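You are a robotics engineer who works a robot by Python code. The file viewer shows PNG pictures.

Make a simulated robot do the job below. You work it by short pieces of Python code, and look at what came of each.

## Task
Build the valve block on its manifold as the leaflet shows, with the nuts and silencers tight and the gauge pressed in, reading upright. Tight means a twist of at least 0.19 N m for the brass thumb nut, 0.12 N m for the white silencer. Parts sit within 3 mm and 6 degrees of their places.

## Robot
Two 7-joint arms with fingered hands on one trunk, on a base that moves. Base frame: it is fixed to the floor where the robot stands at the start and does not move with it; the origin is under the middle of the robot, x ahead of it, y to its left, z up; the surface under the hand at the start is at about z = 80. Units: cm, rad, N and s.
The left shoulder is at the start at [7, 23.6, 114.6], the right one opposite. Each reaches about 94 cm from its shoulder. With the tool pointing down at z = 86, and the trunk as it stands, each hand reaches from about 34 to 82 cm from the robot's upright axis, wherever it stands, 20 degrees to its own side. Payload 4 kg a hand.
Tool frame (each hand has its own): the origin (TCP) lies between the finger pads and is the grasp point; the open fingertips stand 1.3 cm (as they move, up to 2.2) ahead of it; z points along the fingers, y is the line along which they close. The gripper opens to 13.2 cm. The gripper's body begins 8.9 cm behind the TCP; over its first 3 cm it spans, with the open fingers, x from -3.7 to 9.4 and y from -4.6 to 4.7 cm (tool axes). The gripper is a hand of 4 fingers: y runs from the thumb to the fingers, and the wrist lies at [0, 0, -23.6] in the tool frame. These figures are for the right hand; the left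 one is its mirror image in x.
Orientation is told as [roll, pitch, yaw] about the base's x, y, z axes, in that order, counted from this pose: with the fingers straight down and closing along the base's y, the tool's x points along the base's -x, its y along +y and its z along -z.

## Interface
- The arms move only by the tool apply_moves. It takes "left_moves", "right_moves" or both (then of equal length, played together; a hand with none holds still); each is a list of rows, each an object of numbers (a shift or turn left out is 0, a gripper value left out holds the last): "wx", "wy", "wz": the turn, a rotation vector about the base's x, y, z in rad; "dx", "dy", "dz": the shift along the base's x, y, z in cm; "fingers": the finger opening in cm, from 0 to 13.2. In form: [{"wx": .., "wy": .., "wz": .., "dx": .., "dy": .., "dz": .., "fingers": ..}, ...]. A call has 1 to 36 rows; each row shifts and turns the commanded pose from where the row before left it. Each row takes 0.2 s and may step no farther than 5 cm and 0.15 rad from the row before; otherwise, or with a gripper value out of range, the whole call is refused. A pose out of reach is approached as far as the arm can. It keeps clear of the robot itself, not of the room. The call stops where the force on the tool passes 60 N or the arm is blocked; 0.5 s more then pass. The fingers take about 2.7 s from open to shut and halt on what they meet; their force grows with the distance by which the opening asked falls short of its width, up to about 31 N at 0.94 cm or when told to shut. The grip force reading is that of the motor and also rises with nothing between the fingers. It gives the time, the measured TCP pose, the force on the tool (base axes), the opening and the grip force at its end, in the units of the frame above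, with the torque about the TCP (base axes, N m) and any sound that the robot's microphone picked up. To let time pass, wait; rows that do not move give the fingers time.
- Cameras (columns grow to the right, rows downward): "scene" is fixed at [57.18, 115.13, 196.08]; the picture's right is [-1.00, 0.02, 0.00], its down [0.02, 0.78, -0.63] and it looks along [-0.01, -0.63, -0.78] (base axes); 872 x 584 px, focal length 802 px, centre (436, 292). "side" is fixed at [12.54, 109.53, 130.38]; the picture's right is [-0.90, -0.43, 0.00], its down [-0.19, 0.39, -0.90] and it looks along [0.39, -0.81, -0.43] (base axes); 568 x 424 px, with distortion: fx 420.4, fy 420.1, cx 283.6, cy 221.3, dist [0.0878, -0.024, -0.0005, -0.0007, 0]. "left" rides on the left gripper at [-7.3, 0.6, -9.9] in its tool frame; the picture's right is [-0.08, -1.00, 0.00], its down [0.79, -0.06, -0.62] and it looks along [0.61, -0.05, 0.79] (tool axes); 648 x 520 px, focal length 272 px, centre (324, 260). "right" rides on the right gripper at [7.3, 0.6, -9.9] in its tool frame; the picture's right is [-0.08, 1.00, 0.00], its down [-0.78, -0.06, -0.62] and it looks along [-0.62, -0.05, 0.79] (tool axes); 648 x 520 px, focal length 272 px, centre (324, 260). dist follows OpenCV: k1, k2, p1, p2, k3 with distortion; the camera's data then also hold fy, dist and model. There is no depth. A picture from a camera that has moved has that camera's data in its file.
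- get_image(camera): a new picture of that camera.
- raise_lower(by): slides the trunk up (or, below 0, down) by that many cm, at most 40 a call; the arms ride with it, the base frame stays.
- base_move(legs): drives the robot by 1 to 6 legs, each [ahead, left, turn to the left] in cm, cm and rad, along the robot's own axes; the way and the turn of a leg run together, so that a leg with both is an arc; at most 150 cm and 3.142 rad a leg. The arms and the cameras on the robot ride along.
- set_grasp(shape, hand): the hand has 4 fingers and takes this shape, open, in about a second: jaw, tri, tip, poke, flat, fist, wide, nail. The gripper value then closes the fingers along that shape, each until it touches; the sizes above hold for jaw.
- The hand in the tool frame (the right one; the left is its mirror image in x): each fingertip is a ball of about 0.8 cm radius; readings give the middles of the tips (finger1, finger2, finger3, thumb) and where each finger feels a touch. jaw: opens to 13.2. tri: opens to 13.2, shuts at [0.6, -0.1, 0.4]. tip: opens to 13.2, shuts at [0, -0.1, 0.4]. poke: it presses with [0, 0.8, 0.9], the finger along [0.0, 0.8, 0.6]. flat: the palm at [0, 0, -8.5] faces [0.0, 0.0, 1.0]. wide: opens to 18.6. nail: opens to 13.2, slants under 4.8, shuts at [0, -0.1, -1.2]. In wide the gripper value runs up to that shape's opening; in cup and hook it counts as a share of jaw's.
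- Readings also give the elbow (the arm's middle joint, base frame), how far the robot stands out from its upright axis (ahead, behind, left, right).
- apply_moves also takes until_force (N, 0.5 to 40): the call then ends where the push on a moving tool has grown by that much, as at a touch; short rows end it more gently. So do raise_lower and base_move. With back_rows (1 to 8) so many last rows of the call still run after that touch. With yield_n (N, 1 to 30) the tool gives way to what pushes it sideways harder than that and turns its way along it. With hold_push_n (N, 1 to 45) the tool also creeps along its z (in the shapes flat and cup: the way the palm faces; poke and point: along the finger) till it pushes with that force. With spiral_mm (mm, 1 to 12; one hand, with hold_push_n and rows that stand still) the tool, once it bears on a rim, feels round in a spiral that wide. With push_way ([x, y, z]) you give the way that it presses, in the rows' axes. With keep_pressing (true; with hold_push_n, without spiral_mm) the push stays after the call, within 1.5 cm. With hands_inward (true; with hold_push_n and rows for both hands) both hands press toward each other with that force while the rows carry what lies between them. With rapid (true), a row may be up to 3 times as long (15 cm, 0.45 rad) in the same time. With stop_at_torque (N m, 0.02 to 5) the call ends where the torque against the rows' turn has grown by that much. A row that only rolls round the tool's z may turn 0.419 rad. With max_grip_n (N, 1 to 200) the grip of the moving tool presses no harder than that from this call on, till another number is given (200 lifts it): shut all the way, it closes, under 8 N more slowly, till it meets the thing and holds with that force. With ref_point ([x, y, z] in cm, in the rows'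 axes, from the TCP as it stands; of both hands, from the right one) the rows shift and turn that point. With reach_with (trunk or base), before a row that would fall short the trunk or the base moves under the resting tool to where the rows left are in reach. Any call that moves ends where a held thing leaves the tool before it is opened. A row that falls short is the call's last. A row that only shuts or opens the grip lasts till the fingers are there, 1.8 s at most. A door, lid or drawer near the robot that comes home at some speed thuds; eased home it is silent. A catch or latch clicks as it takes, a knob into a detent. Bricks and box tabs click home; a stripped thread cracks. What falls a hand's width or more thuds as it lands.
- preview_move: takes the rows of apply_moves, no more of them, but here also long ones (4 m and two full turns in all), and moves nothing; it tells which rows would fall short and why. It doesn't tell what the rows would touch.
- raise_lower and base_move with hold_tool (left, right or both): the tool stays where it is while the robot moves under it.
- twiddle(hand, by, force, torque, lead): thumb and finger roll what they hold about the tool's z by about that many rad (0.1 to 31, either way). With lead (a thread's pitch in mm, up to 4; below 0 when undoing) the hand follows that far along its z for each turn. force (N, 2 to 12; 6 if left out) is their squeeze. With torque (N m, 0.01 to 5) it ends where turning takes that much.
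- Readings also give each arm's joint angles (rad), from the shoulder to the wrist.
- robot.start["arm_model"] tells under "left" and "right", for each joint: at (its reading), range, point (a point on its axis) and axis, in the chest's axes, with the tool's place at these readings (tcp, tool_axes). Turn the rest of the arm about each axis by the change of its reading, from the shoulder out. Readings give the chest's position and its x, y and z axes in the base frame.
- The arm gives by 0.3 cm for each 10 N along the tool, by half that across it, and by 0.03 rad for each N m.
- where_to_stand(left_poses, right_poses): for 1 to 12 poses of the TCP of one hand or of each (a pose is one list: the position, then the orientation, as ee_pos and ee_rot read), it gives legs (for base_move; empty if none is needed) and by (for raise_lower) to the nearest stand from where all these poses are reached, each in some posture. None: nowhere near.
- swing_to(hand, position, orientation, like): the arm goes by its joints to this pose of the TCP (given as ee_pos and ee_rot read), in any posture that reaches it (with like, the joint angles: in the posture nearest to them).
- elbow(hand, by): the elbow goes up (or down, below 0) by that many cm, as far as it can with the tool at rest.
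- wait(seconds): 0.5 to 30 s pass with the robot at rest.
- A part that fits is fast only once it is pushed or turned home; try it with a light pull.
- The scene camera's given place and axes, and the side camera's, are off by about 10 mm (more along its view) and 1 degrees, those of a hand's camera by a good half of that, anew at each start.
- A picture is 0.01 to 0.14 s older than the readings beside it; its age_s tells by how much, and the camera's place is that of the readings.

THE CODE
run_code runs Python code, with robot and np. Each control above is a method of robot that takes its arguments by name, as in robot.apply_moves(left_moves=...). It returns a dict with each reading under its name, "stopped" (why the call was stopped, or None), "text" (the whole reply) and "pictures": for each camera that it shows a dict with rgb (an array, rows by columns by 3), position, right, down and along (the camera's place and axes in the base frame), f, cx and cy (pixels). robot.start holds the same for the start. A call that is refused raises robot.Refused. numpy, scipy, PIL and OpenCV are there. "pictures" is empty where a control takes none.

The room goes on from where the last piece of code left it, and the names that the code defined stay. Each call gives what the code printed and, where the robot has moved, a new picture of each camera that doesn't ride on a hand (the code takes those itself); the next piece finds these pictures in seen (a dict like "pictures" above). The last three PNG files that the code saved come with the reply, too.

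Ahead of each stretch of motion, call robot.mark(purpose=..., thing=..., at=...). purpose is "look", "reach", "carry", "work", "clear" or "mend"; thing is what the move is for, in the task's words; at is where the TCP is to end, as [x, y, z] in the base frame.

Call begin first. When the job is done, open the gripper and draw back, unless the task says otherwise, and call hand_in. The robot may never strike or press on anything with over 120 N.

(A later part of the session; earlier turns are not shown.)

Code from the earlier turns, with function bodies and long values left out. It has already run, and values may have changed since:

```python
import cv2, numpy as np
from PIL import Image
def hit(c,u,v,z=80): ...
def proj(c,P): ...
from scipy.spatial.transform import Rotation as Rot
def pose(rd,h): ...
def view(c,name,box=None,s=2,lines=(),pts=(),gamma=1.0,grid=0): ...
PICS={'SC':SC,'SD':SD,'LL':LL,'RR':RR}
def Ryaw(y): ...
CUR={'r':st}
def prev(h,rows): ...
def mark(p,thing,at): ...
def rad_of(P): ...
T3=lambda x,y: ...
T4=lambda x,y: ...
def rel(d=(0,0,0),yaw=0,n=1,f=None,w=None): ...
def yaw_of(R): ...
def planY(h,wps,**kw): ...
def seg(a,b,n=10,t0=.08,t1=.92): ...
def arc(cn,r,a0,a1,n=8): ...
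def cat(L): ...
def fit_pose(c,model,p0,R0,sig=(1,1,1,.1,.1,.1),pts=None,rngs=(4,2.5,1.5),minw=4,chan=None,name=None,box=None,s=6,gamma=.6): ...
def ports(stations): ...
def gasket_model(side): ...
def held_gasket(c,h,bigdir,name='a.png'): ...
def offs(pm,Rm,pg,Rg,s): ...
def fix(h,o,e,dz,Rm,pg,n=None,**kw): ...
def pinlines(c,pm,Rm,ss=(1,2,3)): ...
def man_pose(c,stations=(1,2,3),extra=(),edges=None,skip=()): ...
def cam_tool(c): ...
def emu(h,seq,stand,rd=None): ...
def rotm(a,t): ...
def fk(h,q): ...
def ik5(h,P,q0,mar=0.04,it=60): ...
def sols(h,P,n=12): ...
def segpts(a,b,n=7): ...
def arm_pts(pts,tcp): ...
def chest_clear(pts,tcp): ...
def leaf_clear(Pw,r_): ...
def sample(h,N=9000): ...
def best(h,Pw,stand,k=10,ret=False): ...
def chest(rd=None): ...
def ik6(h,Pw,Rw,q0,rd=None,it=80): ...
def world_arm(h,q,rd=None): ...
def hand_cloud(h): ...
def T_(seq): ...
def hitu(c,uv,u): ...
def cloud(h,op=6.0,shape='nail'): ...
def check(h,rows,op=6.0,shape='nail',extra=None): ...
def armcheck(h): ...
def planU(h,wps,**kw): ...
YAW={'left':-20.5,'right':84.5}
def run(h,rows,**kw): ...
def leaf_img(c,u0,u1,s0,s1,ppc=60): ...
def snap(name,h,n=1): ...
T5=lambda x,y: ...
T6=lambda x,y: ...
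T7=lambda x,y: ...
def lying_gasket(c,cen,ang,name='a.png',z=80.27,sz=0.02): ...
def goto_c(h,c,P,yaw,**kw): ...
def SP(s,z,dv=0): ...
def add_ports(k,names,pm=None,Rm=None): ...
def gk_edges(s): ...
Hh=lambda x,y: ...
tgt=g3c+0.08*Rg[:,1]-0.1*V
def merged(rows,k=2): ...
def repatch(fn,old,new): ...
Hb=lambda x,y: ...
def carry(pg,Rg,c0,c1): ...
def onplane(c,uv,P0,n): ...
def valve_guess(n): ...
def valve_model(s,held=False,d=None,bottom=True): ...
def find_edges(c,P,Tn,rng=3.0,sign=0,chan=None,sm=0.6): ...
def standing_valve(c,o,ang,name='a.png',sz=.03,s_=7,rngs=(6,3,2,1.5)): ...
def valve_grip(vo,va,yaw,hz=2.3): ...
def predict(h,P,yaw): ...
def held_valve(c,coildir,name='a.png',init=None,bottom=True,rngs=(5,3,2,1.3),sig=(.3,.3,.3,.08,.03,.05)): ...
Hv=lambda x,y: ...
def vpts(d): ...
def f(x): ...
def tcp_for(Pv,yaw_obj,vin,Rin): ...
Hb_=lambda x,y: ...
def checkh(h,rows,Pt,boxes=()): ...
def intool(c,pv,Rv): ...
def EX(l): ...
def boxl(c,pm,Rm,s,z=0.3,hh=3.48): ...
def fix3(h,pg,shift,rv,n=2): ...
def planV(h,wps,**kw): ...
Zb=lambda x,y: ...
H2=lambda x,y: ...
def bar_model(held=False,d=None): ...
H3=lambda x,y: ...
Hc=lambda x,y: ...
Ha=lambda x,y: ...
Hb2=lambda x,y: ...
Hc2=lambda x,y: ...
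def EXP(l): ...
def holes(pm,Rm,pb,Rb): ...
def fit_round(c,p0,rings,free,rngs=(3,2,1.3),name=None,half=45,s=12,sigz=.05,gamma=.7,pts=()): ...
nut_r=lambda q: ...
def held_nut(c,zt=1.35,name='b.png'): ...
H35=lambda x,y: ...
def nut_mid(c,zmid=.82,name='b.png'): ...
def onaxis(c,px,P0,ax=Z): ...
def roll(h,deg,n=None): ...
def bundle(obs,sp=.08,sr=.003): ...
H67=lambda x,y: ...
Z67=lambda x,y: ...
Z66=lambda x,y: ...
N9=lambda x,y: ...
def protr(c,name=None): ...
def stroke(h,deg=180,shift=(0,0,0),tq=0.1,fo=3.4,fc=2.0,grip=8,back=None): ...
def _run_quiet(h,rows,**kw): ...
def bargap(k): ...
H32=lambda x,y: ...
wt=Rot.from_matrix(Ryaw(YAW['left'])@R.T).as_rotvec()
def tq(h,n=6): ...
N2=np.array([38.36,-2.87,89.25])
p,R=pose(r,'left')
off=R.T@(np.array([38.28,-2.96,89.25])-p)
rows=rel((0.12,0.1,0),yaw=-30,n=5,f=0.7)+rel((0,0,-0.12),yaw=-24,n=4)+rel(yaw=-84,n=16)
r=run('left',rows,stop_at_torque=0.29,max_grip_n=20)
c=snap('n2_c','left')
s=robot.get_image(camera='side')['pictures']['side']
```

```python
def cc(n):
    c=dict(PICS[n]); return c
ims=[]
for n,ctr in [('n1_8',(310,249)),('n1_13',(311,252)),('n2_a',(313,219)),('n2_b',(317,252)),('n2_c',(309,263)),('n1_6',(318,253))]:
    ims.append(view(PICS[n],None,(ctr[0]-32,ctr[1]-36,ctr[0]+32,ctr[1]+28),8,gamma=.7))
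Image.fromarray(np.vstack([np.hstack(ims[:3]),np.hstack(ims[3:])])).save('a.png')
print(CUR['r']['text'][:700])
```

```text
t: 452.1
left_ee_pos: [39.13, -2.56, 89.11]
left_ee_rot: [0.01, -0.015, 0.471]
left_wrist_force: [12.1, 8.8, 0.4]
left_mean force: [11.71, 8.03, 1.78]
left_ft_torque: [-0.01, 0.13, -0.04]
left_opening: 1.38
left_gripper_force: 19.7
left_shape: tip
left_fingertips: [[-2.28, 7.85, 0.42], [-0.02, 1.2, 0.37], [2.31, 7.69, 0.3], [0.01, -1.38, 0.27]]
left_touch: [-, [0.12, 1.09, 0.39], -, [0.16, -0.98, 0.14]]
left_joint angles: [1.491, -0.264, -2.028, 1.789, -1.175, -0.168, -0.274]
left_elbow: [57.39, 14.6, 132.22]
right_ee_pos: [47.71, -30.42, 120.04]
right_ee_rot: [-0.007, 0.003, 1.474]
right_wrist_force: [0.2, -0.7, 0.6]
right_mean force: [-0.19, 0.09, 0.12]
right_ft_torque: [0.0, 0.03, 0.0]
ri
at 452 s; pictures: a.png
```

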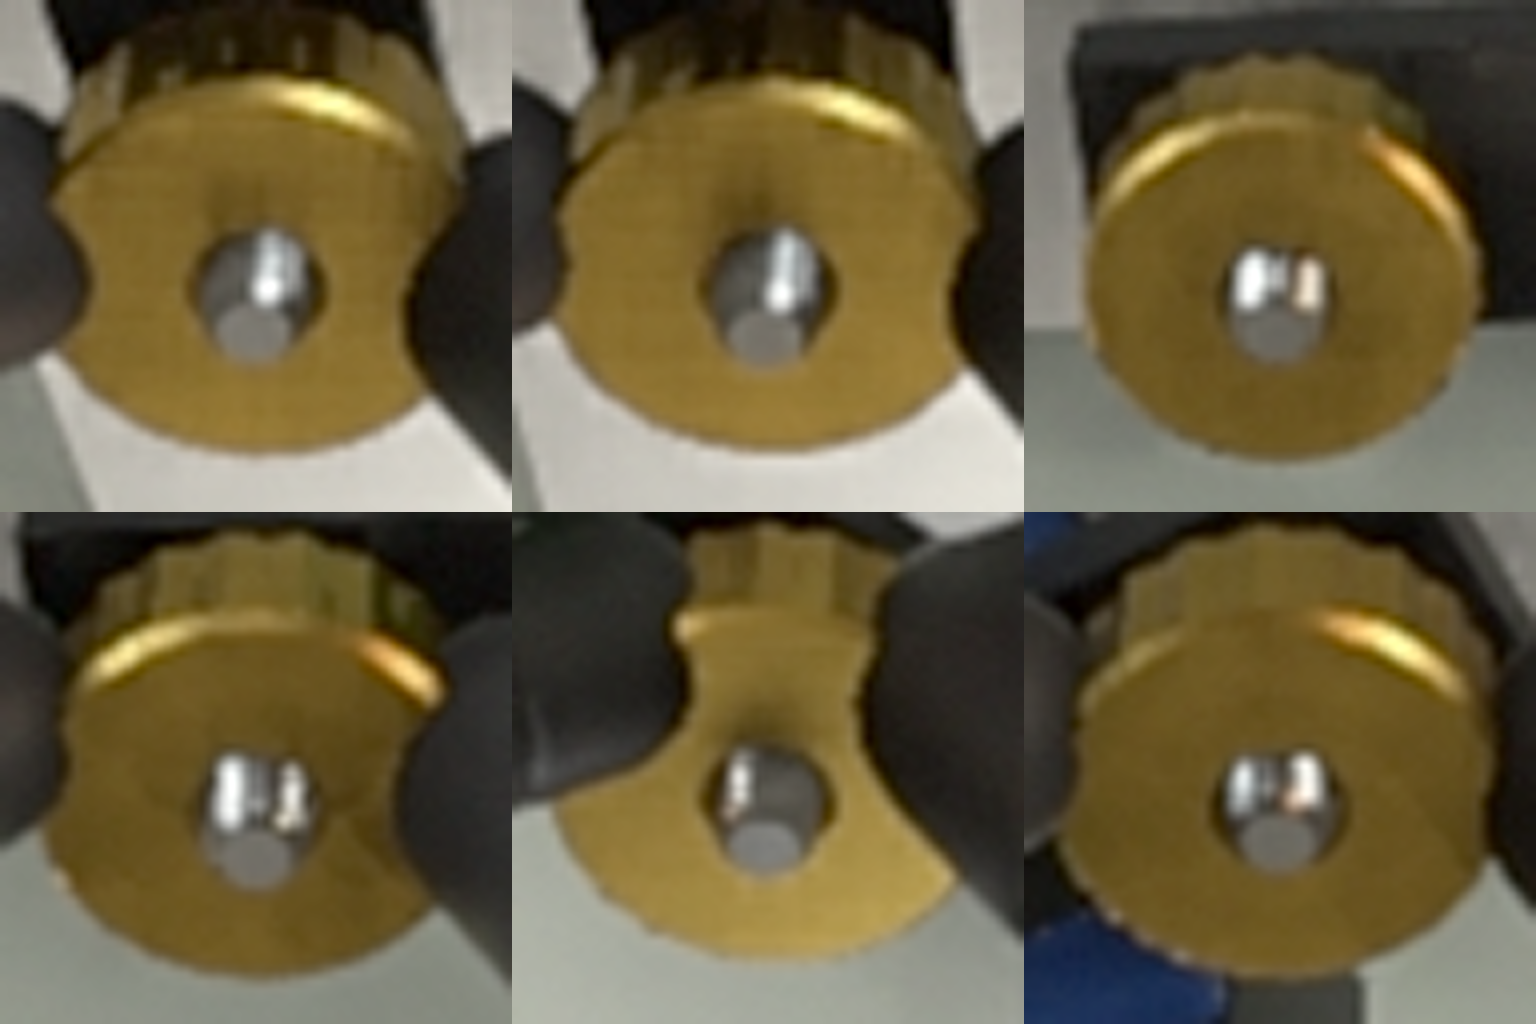

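```python
print(hit(c,309-32+(770-512)/8-.4,263-36+(848-512)/8-.4,89.45))
mark('work','brass thumb nut',[38.3,-2.95,89.05])
r=_run_quiet('left',rel(f=3.6)+rel((0,0.08,0),n=1)+rel(n=5,yaw=105)); print(r['left_ee_pos'],r['left_wrist_force'],YAW)
c=snap('n2_d','left'); view(c,'a.png',(200,130,450,330),4,gamma=.7,pts=[proj(c,[38.28,-2.96,89.45])])
x=nut_mid(c,name='b.png')
```

```text
[38.22 -2.95 89.45]
[38.19, -2.94, 89.15] [0.3, -0.1, -0.2] {'left': np.float64(132.067573931135), 'right': 84.5}
fit [38.47 -3.03 88.31  1.28  0.94] rms 0.41 in tool [ 0.33 -0.09  0.82]
at 456 s; pictures: scene, side, a.png, b.png
```

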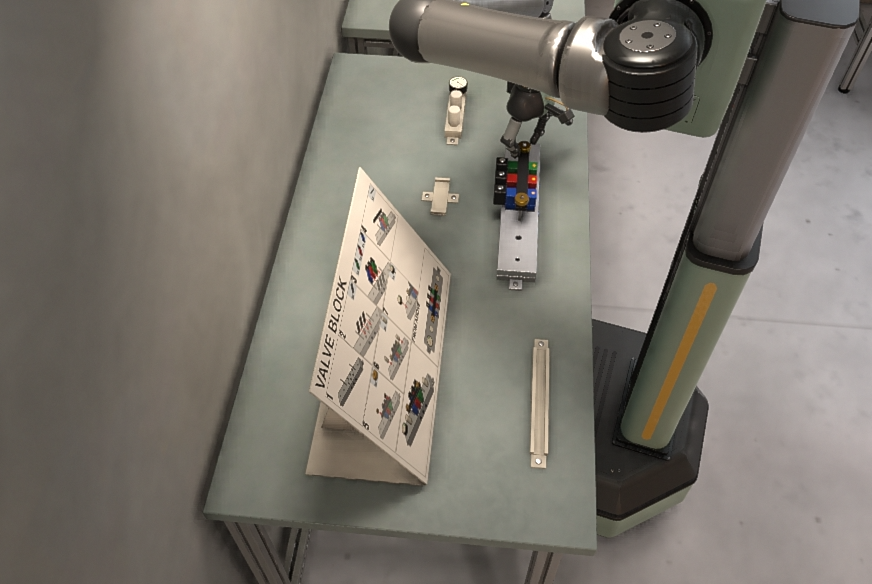

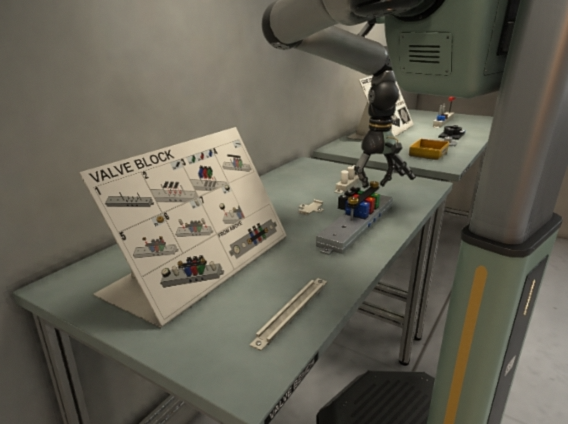

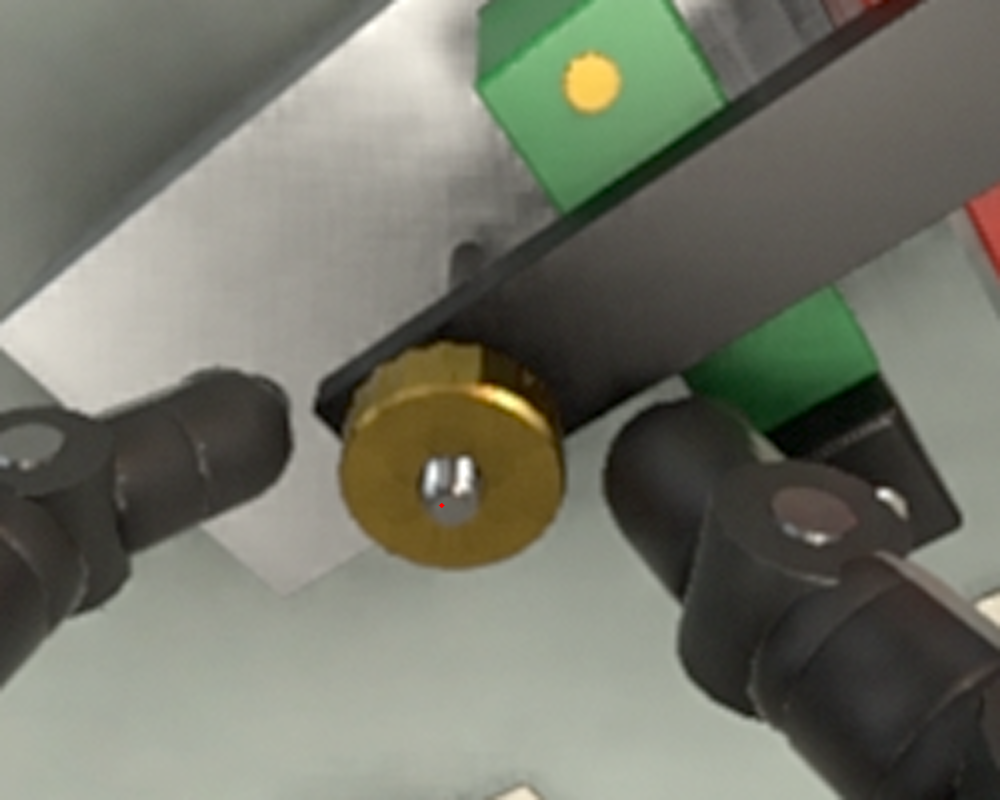

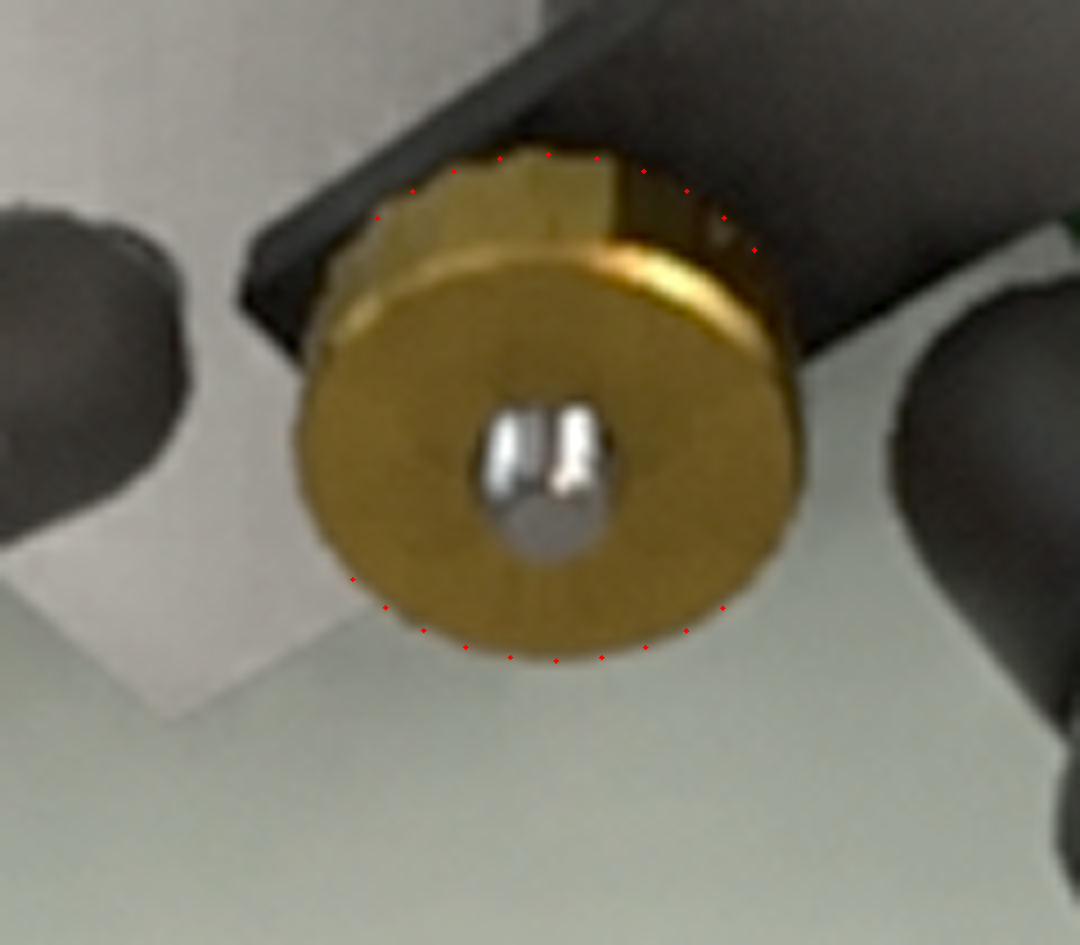

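```python
r=_run_quiet('left',rel((0,0,-0.08),f=0.8),max_grip_n=19); print(r['left_ee_pos'],r['left_wrist_force'],r['left_ft_torque'],r['left_gripper_force'],r['left_opening'],r['left_touch'])
t0=0
for k in range(2):
    p,R=pose(r,'left'); fx=np.dot(r['left_wrist_force'],R[:,0]); sh=-R[:,0]*np.clip(fx*0.05,-.25,.25); sh[2]=0
    r=_run_quiet('left',rel(sh,yaw=-16,n=2)+rel(yaw=-36,n=5),stop_at_torque=max(0.06,0.29-t0))
    t0=r['left_ft_torque'][2]
    print(round(fx,1),'|',r['left_ee_pos'],round(YAW['left']),r['left_wrist_force'],r['left_ft_torque'],r['left_gripper_force'],r['left_opening'],r['left_touch'],r['stopped'])
    if r['stopped'] or t0>0.27: break
c=snap('n2_e','left'); view(c,'a.png',(200,130,450,330),4,gamma=.7)
```

```text
[38.24, -2.79, 89.21] [-0.2, -0.6, 0.9] [-0.02, 0.03, -0.03] 7.9 1.7 [None, [-0.03, 1.08, 0.4], None, [0.01, -1.35, 0.36]]
0.3 | [38.32, -3.02, 89.14] 80 [-0.7, -1.8, 2.6] [-0.01, 0.0, 0.18] 19.4 1.59 [None, [-0.1, 1.19, 0.4], None, [-0.13, -1.36, 0.34]] None
1.9 | [37.39, -3.73, 89.14] 51 [-9.5, -12.3, -0.4] [-0.02, 0.03, -0.05] 18.5 1.07 [None, [-0.26, 0.62, 0.42], None, [-0.24, -1.01, 0.2]] stopped in row 6 (left hand): the torque grew by the amount asked; the commanded pose is now the measured one
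at 461 s; pictures: scene, side, a.png
```

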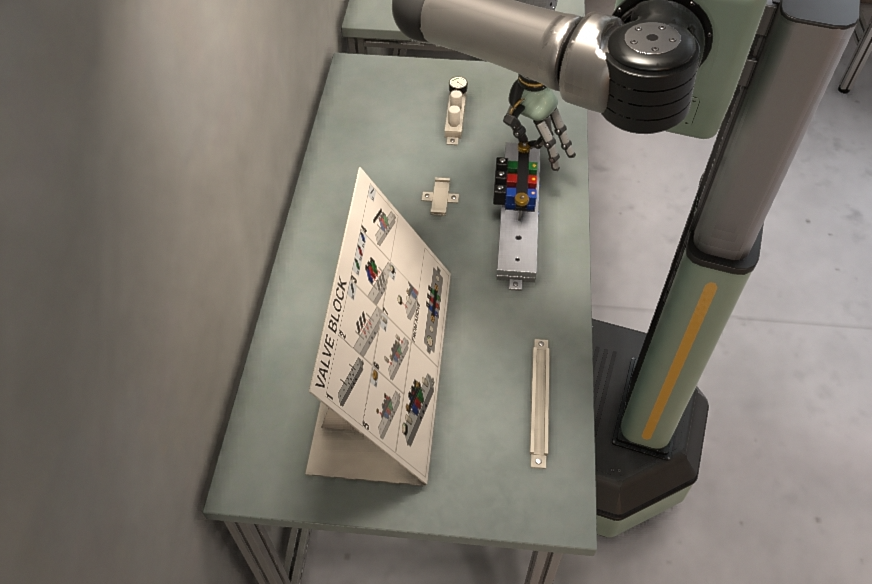

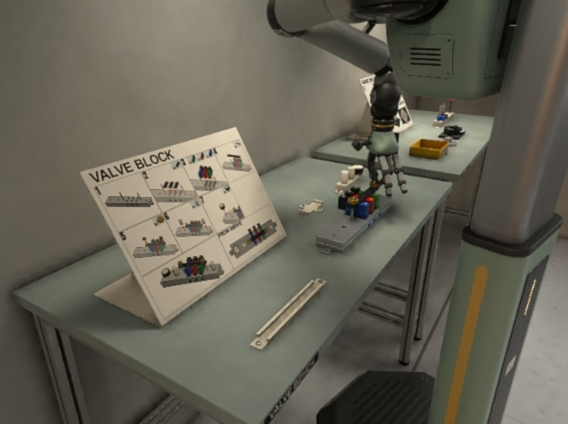

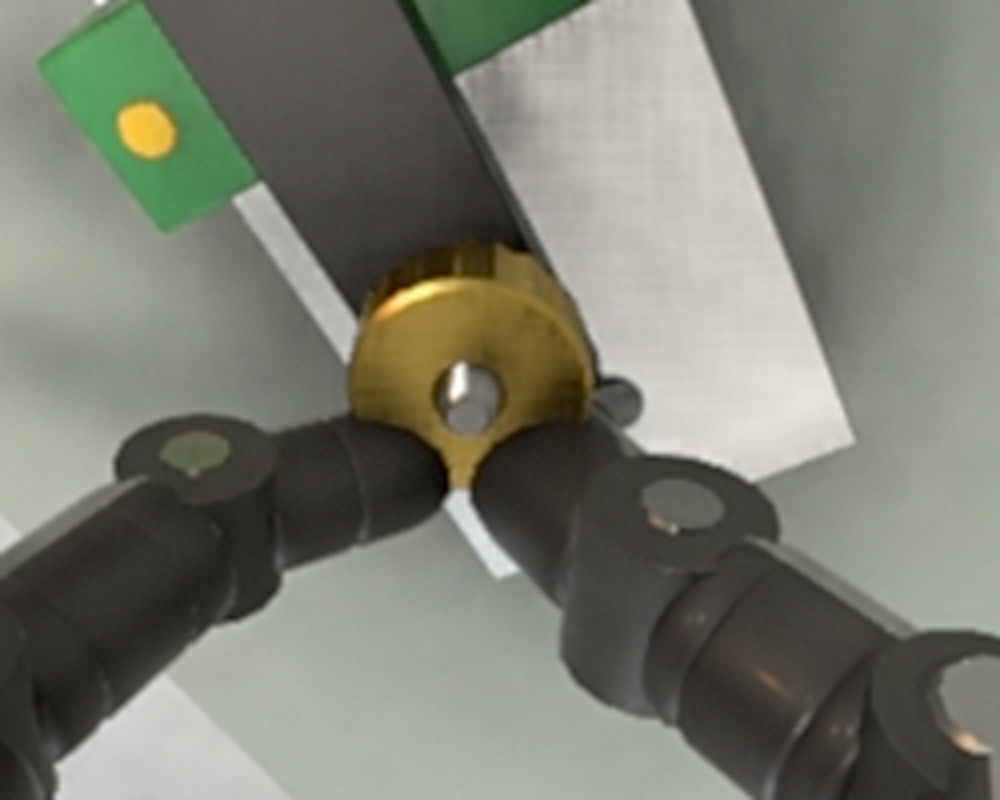

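```python
r=_run_quiet('left',rel(f=4.4)); p,R=pose(r,'left'); print(p,r['left_wrist_force'],r['left_touch'])
tgt=np.array([38.3,-2.92,88.92])
wt=Rot.from_matrix(Ryaw(YAW['left'])@R.T).as_rotvec()
n=int(np.ceil(np.radians(112-YAW['left'])/.14))
rows=rel(tgt-p,w=wt+np.array([0,0,np.radians(112-YAW['left'])]),n=n)
r=_run_quiet('left',rows); print(r['left_ee_pos'],r['left_ee_rot'],r['left_wrist_force'],YAW)
c=snap('n2_f','left'); view(c,'a.png',(200,130,450,330),4,gamma=.7,pts=[proj(c,[38.28,-2.96,89.45])])
x=nut_mid(c,zmid=r['left_ee_pos'][2]-88.45,name='b.png')
```

```text
Traceback (most recent call last):
  File "code186", line 1, in <module>
    r=_run_quiet('left',rel(f=4.4)); p,R=pose(r,'left'); print(p,r['left_wrist_force'],r['left_touch'])
                                                                                       ~^^^^^^^^^^^^^^
KeyError: 'left_touch'
at 464 s; pictures: scene, side
```

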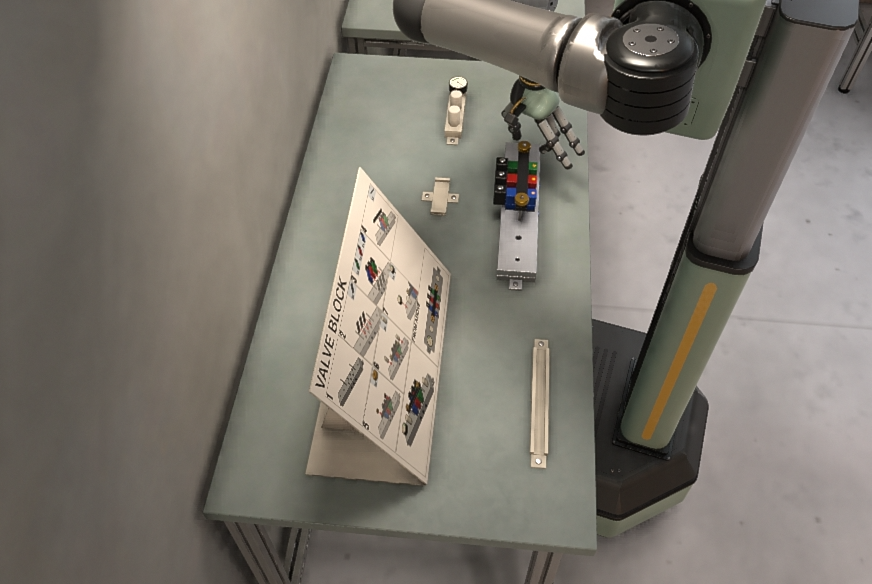

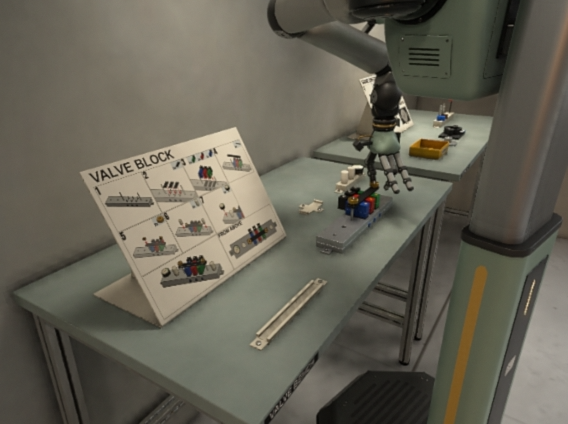

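```python
r=CUR['r']; p,R=pose(r,'left'); print(p,r['left_wrist_force'],r['left_ee_rot'])
tgt=np.array([38.3,-2.92,88.92])
w=Rot.from_matrix(Ryaw(112)@R.T).as_rotvec()
n=int(np.ceil(np.linalg.norm(w)/.14))
r=_run_quiet('left',rel(tgt-p,w=w,n=n)); print(r['left_ee_pos'],r['left_ee_rot'],r['left_wrist_force'],YAW)
c=snap('n2_f','left'); view(c,'a.png',(200,130,450,330),4,gamma=.7,pts=[proj(c,[38.28,-2.96,89.45])])
x=nut_mid(c,zmid=r['left_ee_pos'][2]-88.45,name='b.png')
```

```text
[37.11 -4.02 89.08] [-0.1, -0.2, 0.4] [0.012, 0.033, 0.874]
[39.16, -2.26, 89.06] [-0.012, -0.018, 1.961] [-0.3, -0.5, 0.6] {'left': np.float64(112.34464781121446), 'right': 84.5}
fit [39.25 -2.52 88.5   1.22  0.6 ] rms 1.12 in tool [ 0.33 -0.15  0.61]
at 466 s; pictures: scene, side, a.png, b.png
```

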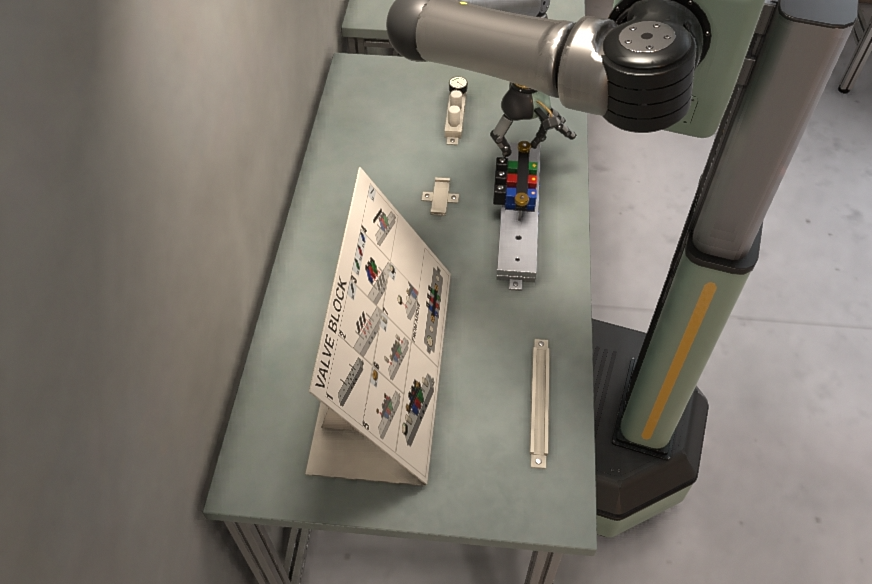

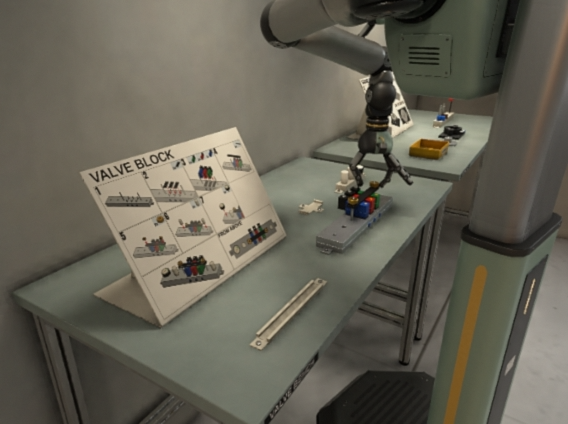

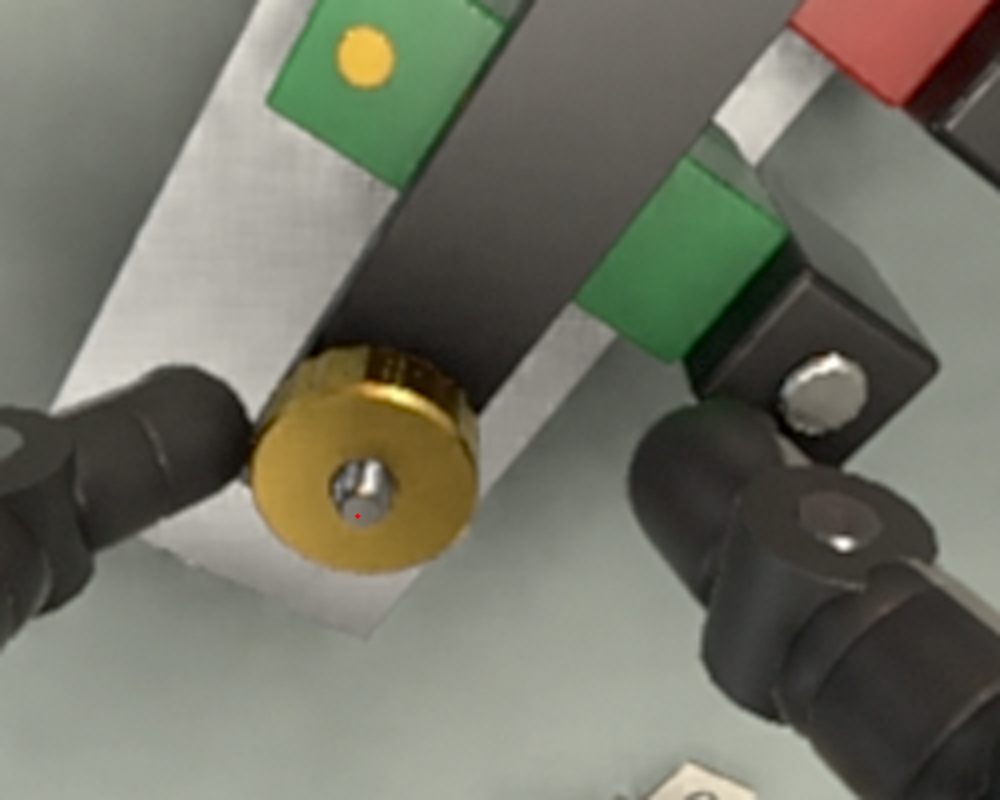

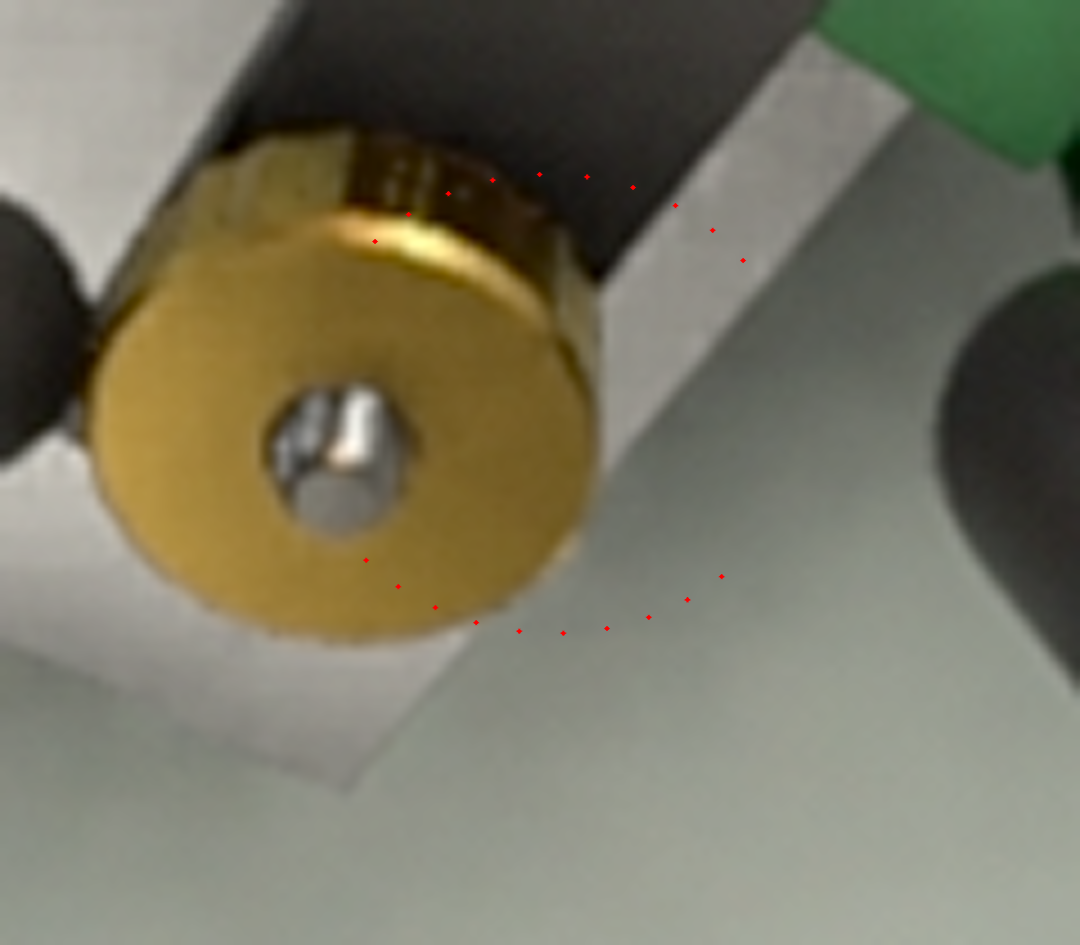

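```python
r=CUR['r']; p,R=pose(r,'left')
w=Rot.from_matrix(Ryaw(112)@R.T).as_rotvec()
r=_run_quiet('left',rel(tgt-p,w=w,n=2,f=3.6)+rel()); print(r['left_ee_pos'],r['left_ee_rot'],r['left_wrist_force'],YAW)
c=snap('n2_g','left'); view(c,'a.png',(200,130,450,330),4,gamma=.7,pts=[proj(c,[38.28,-2.96,89.45])])
x=nut_mid(c,zmid=r['left_ee_pos'][2]-88.45,name='b.png')
```

```text
[38.3, -2.78, 88.74] [0.001, -0.005, 1.956] [0.0, -0.4, 0.3] {'left': np.float64(112.07083120538842), 'right': 84.5}
fit [38.34 -2.88 88.39  1.37  0.61] rms 0.94 in tool [0.29 0.03 0.29]
at 467 s; pictures: scene, side, a.png, b.png
```

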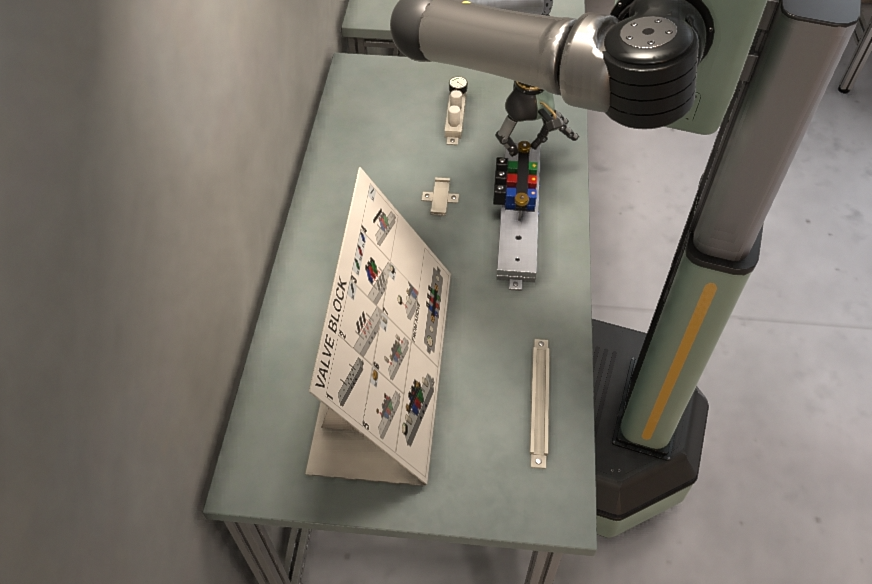

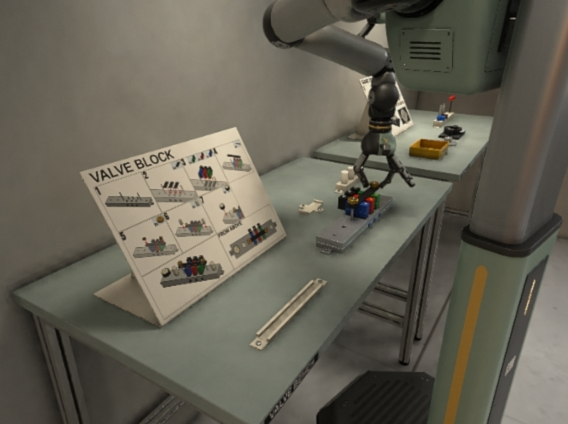

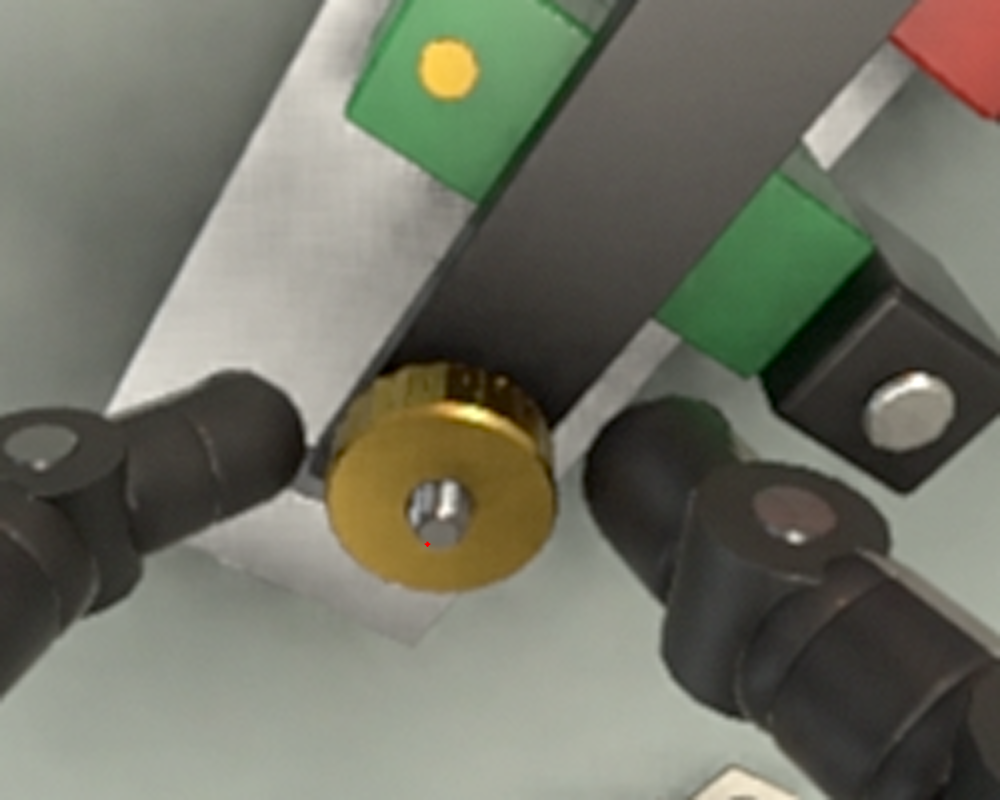

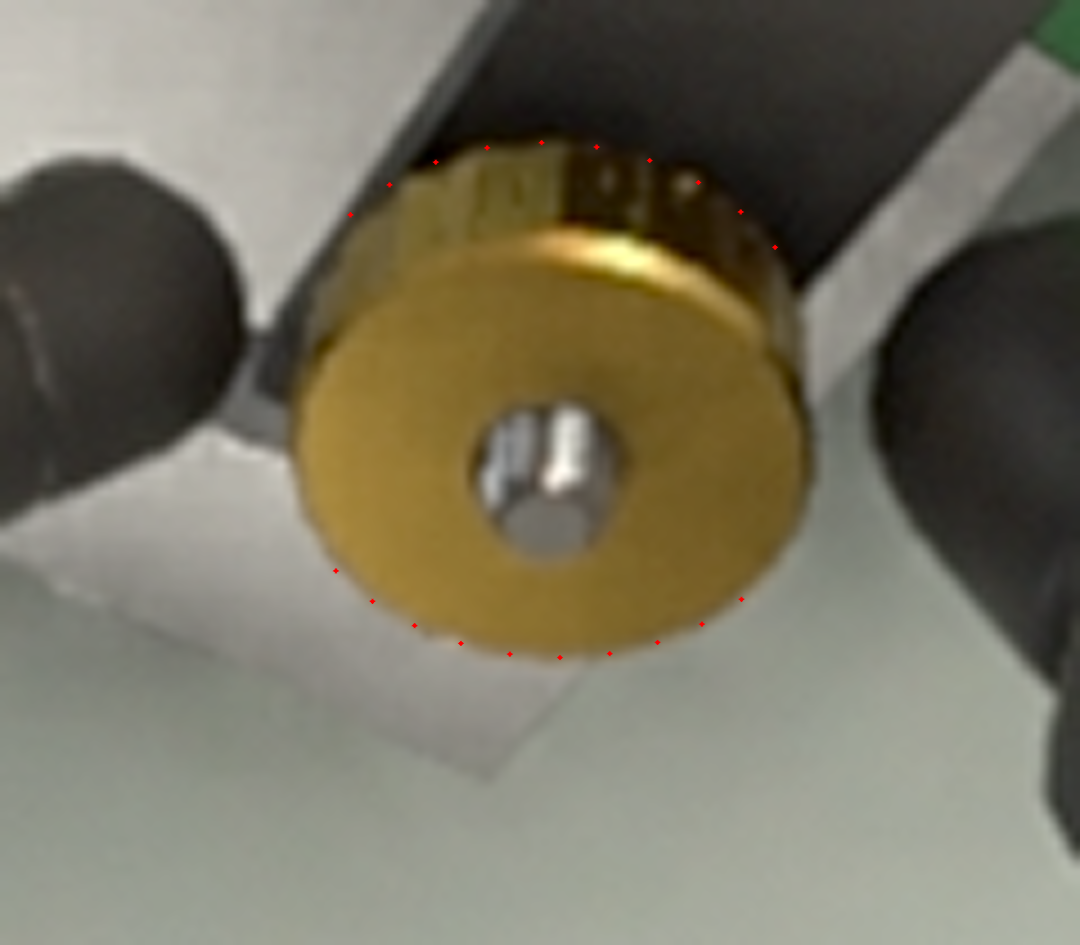

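```python
r=_run_quiet('left',rel((0,0,0.08),f=0.8)+rel(),max_grip_n=20); print(r['left_ee_pos'],r['left_wrist_force'],r['left_ft_torque'],r['left_gripper_force'],r['left_opening'],r.get('left_touch'))
p,R=pose(r,'left'); fx=np.dot(r['left_wrist_force'],R[:,0]); print('fx',fx)
if abs(fx)<3.5:
    sh=-R[:,0]*np.clip(fx*0.05,-.25,.25); sh[2]=0
    r=run('left',rel(sh,yaw=-10,n=2)+rel(yaw=-42,n=9),stop_at_torque=0.32); print(YAW)
    T=tq('left',2)
c=snap('n2_h','left'); view(c,'a.png',(200,130,450,330),4,gamma=.7)
```

```text
[38.02, -1.96, 89.04] [-5.9, 13.1, 2.1] [0.08, 0.04, 0.02] 20.1 1.55 [None, [0.04, 0.89, 0.27], None, [0.12, -1.09, 0.16]]
fx -14.378648187560149
at 468 s; pictures: scene, side, a.png
```

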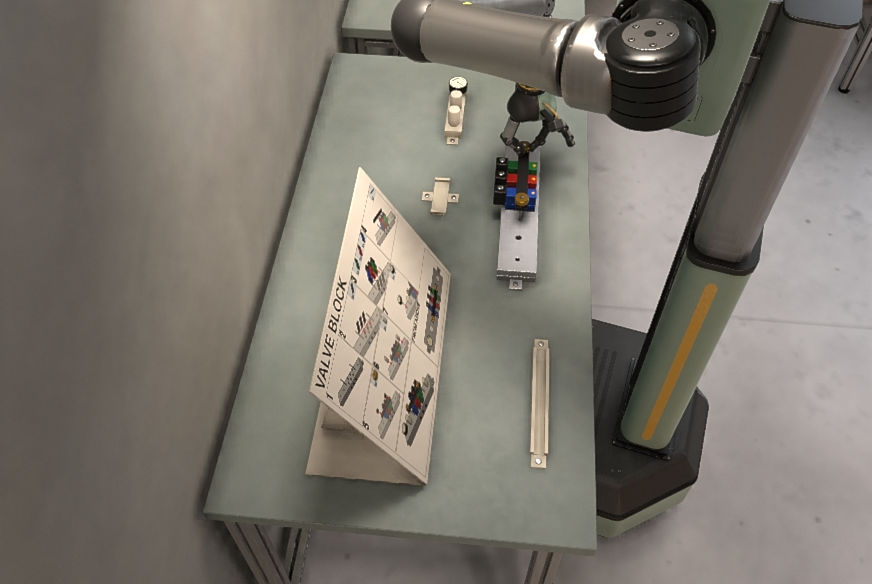

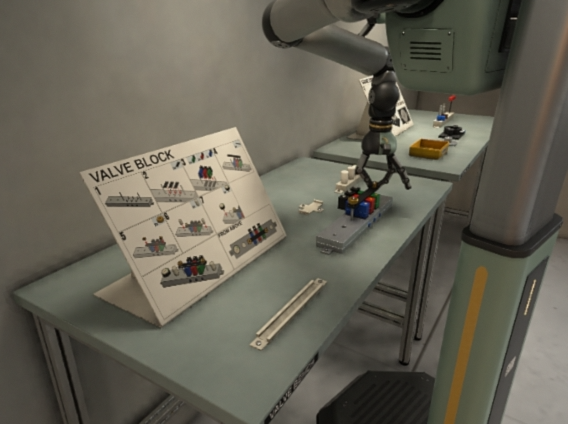

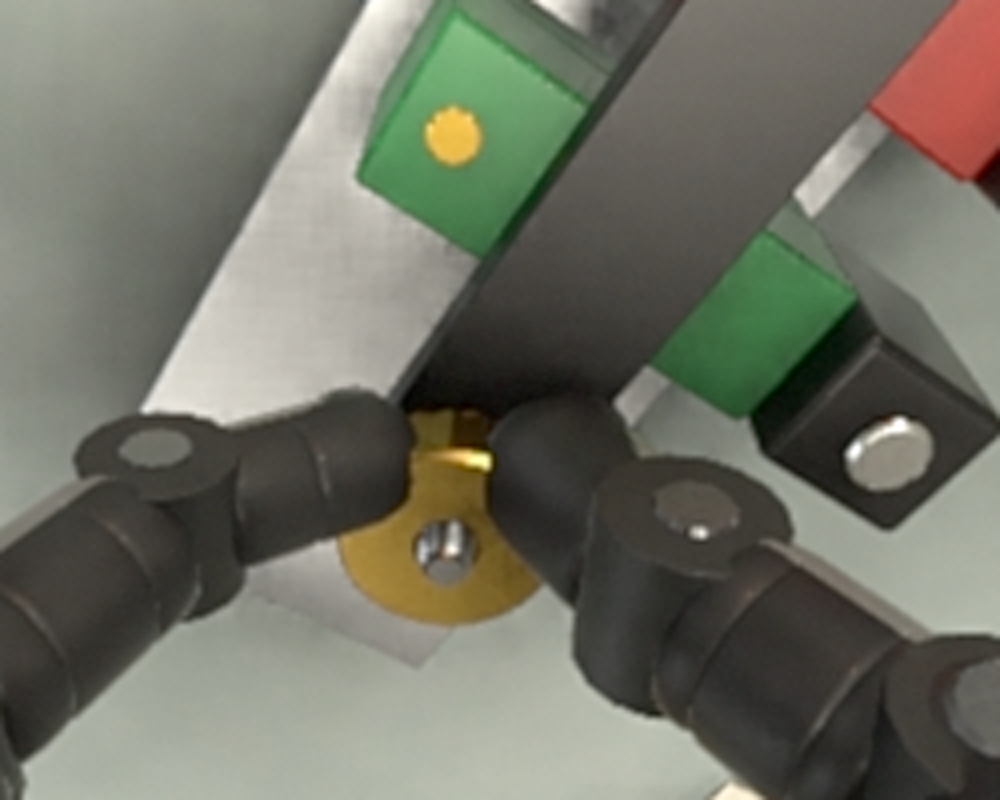

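```python
mark('mend','brass thumb nut',[38.33,-2.95,88.9])
r=_run_quiet('left',rel(f=3.5)+rel((0.03,-0.14,0),yaw=6,n=2)+rel()); print(r['left_ee_pos'],r['left_ee_rot'],r['left_wrist_force'],YAW)
c=snap('n2_i','left'); view(c,'a.png',(200,130,450,330),4,gamma=.7,pts=[proj(c,[38.28,-2.96,89.45])])
x=nut_mid(c,zmid=r['left_ee_pos'][2]-88.45,name='b.png')
```

```text
[38.28, -2.92, 88.88] [0.002, -0.005, 2.065] [0.4, -0.6, 0.1] {'left': np.float64(118.31635765068673), 'right': 84.5}
fit [38.23 -2.96 88.44  1.32  0.77] rms 1.13 in tool [ 0.23 -0.13  0.43]
at 471 s; pictures: scene, side, a.png, b.png
```

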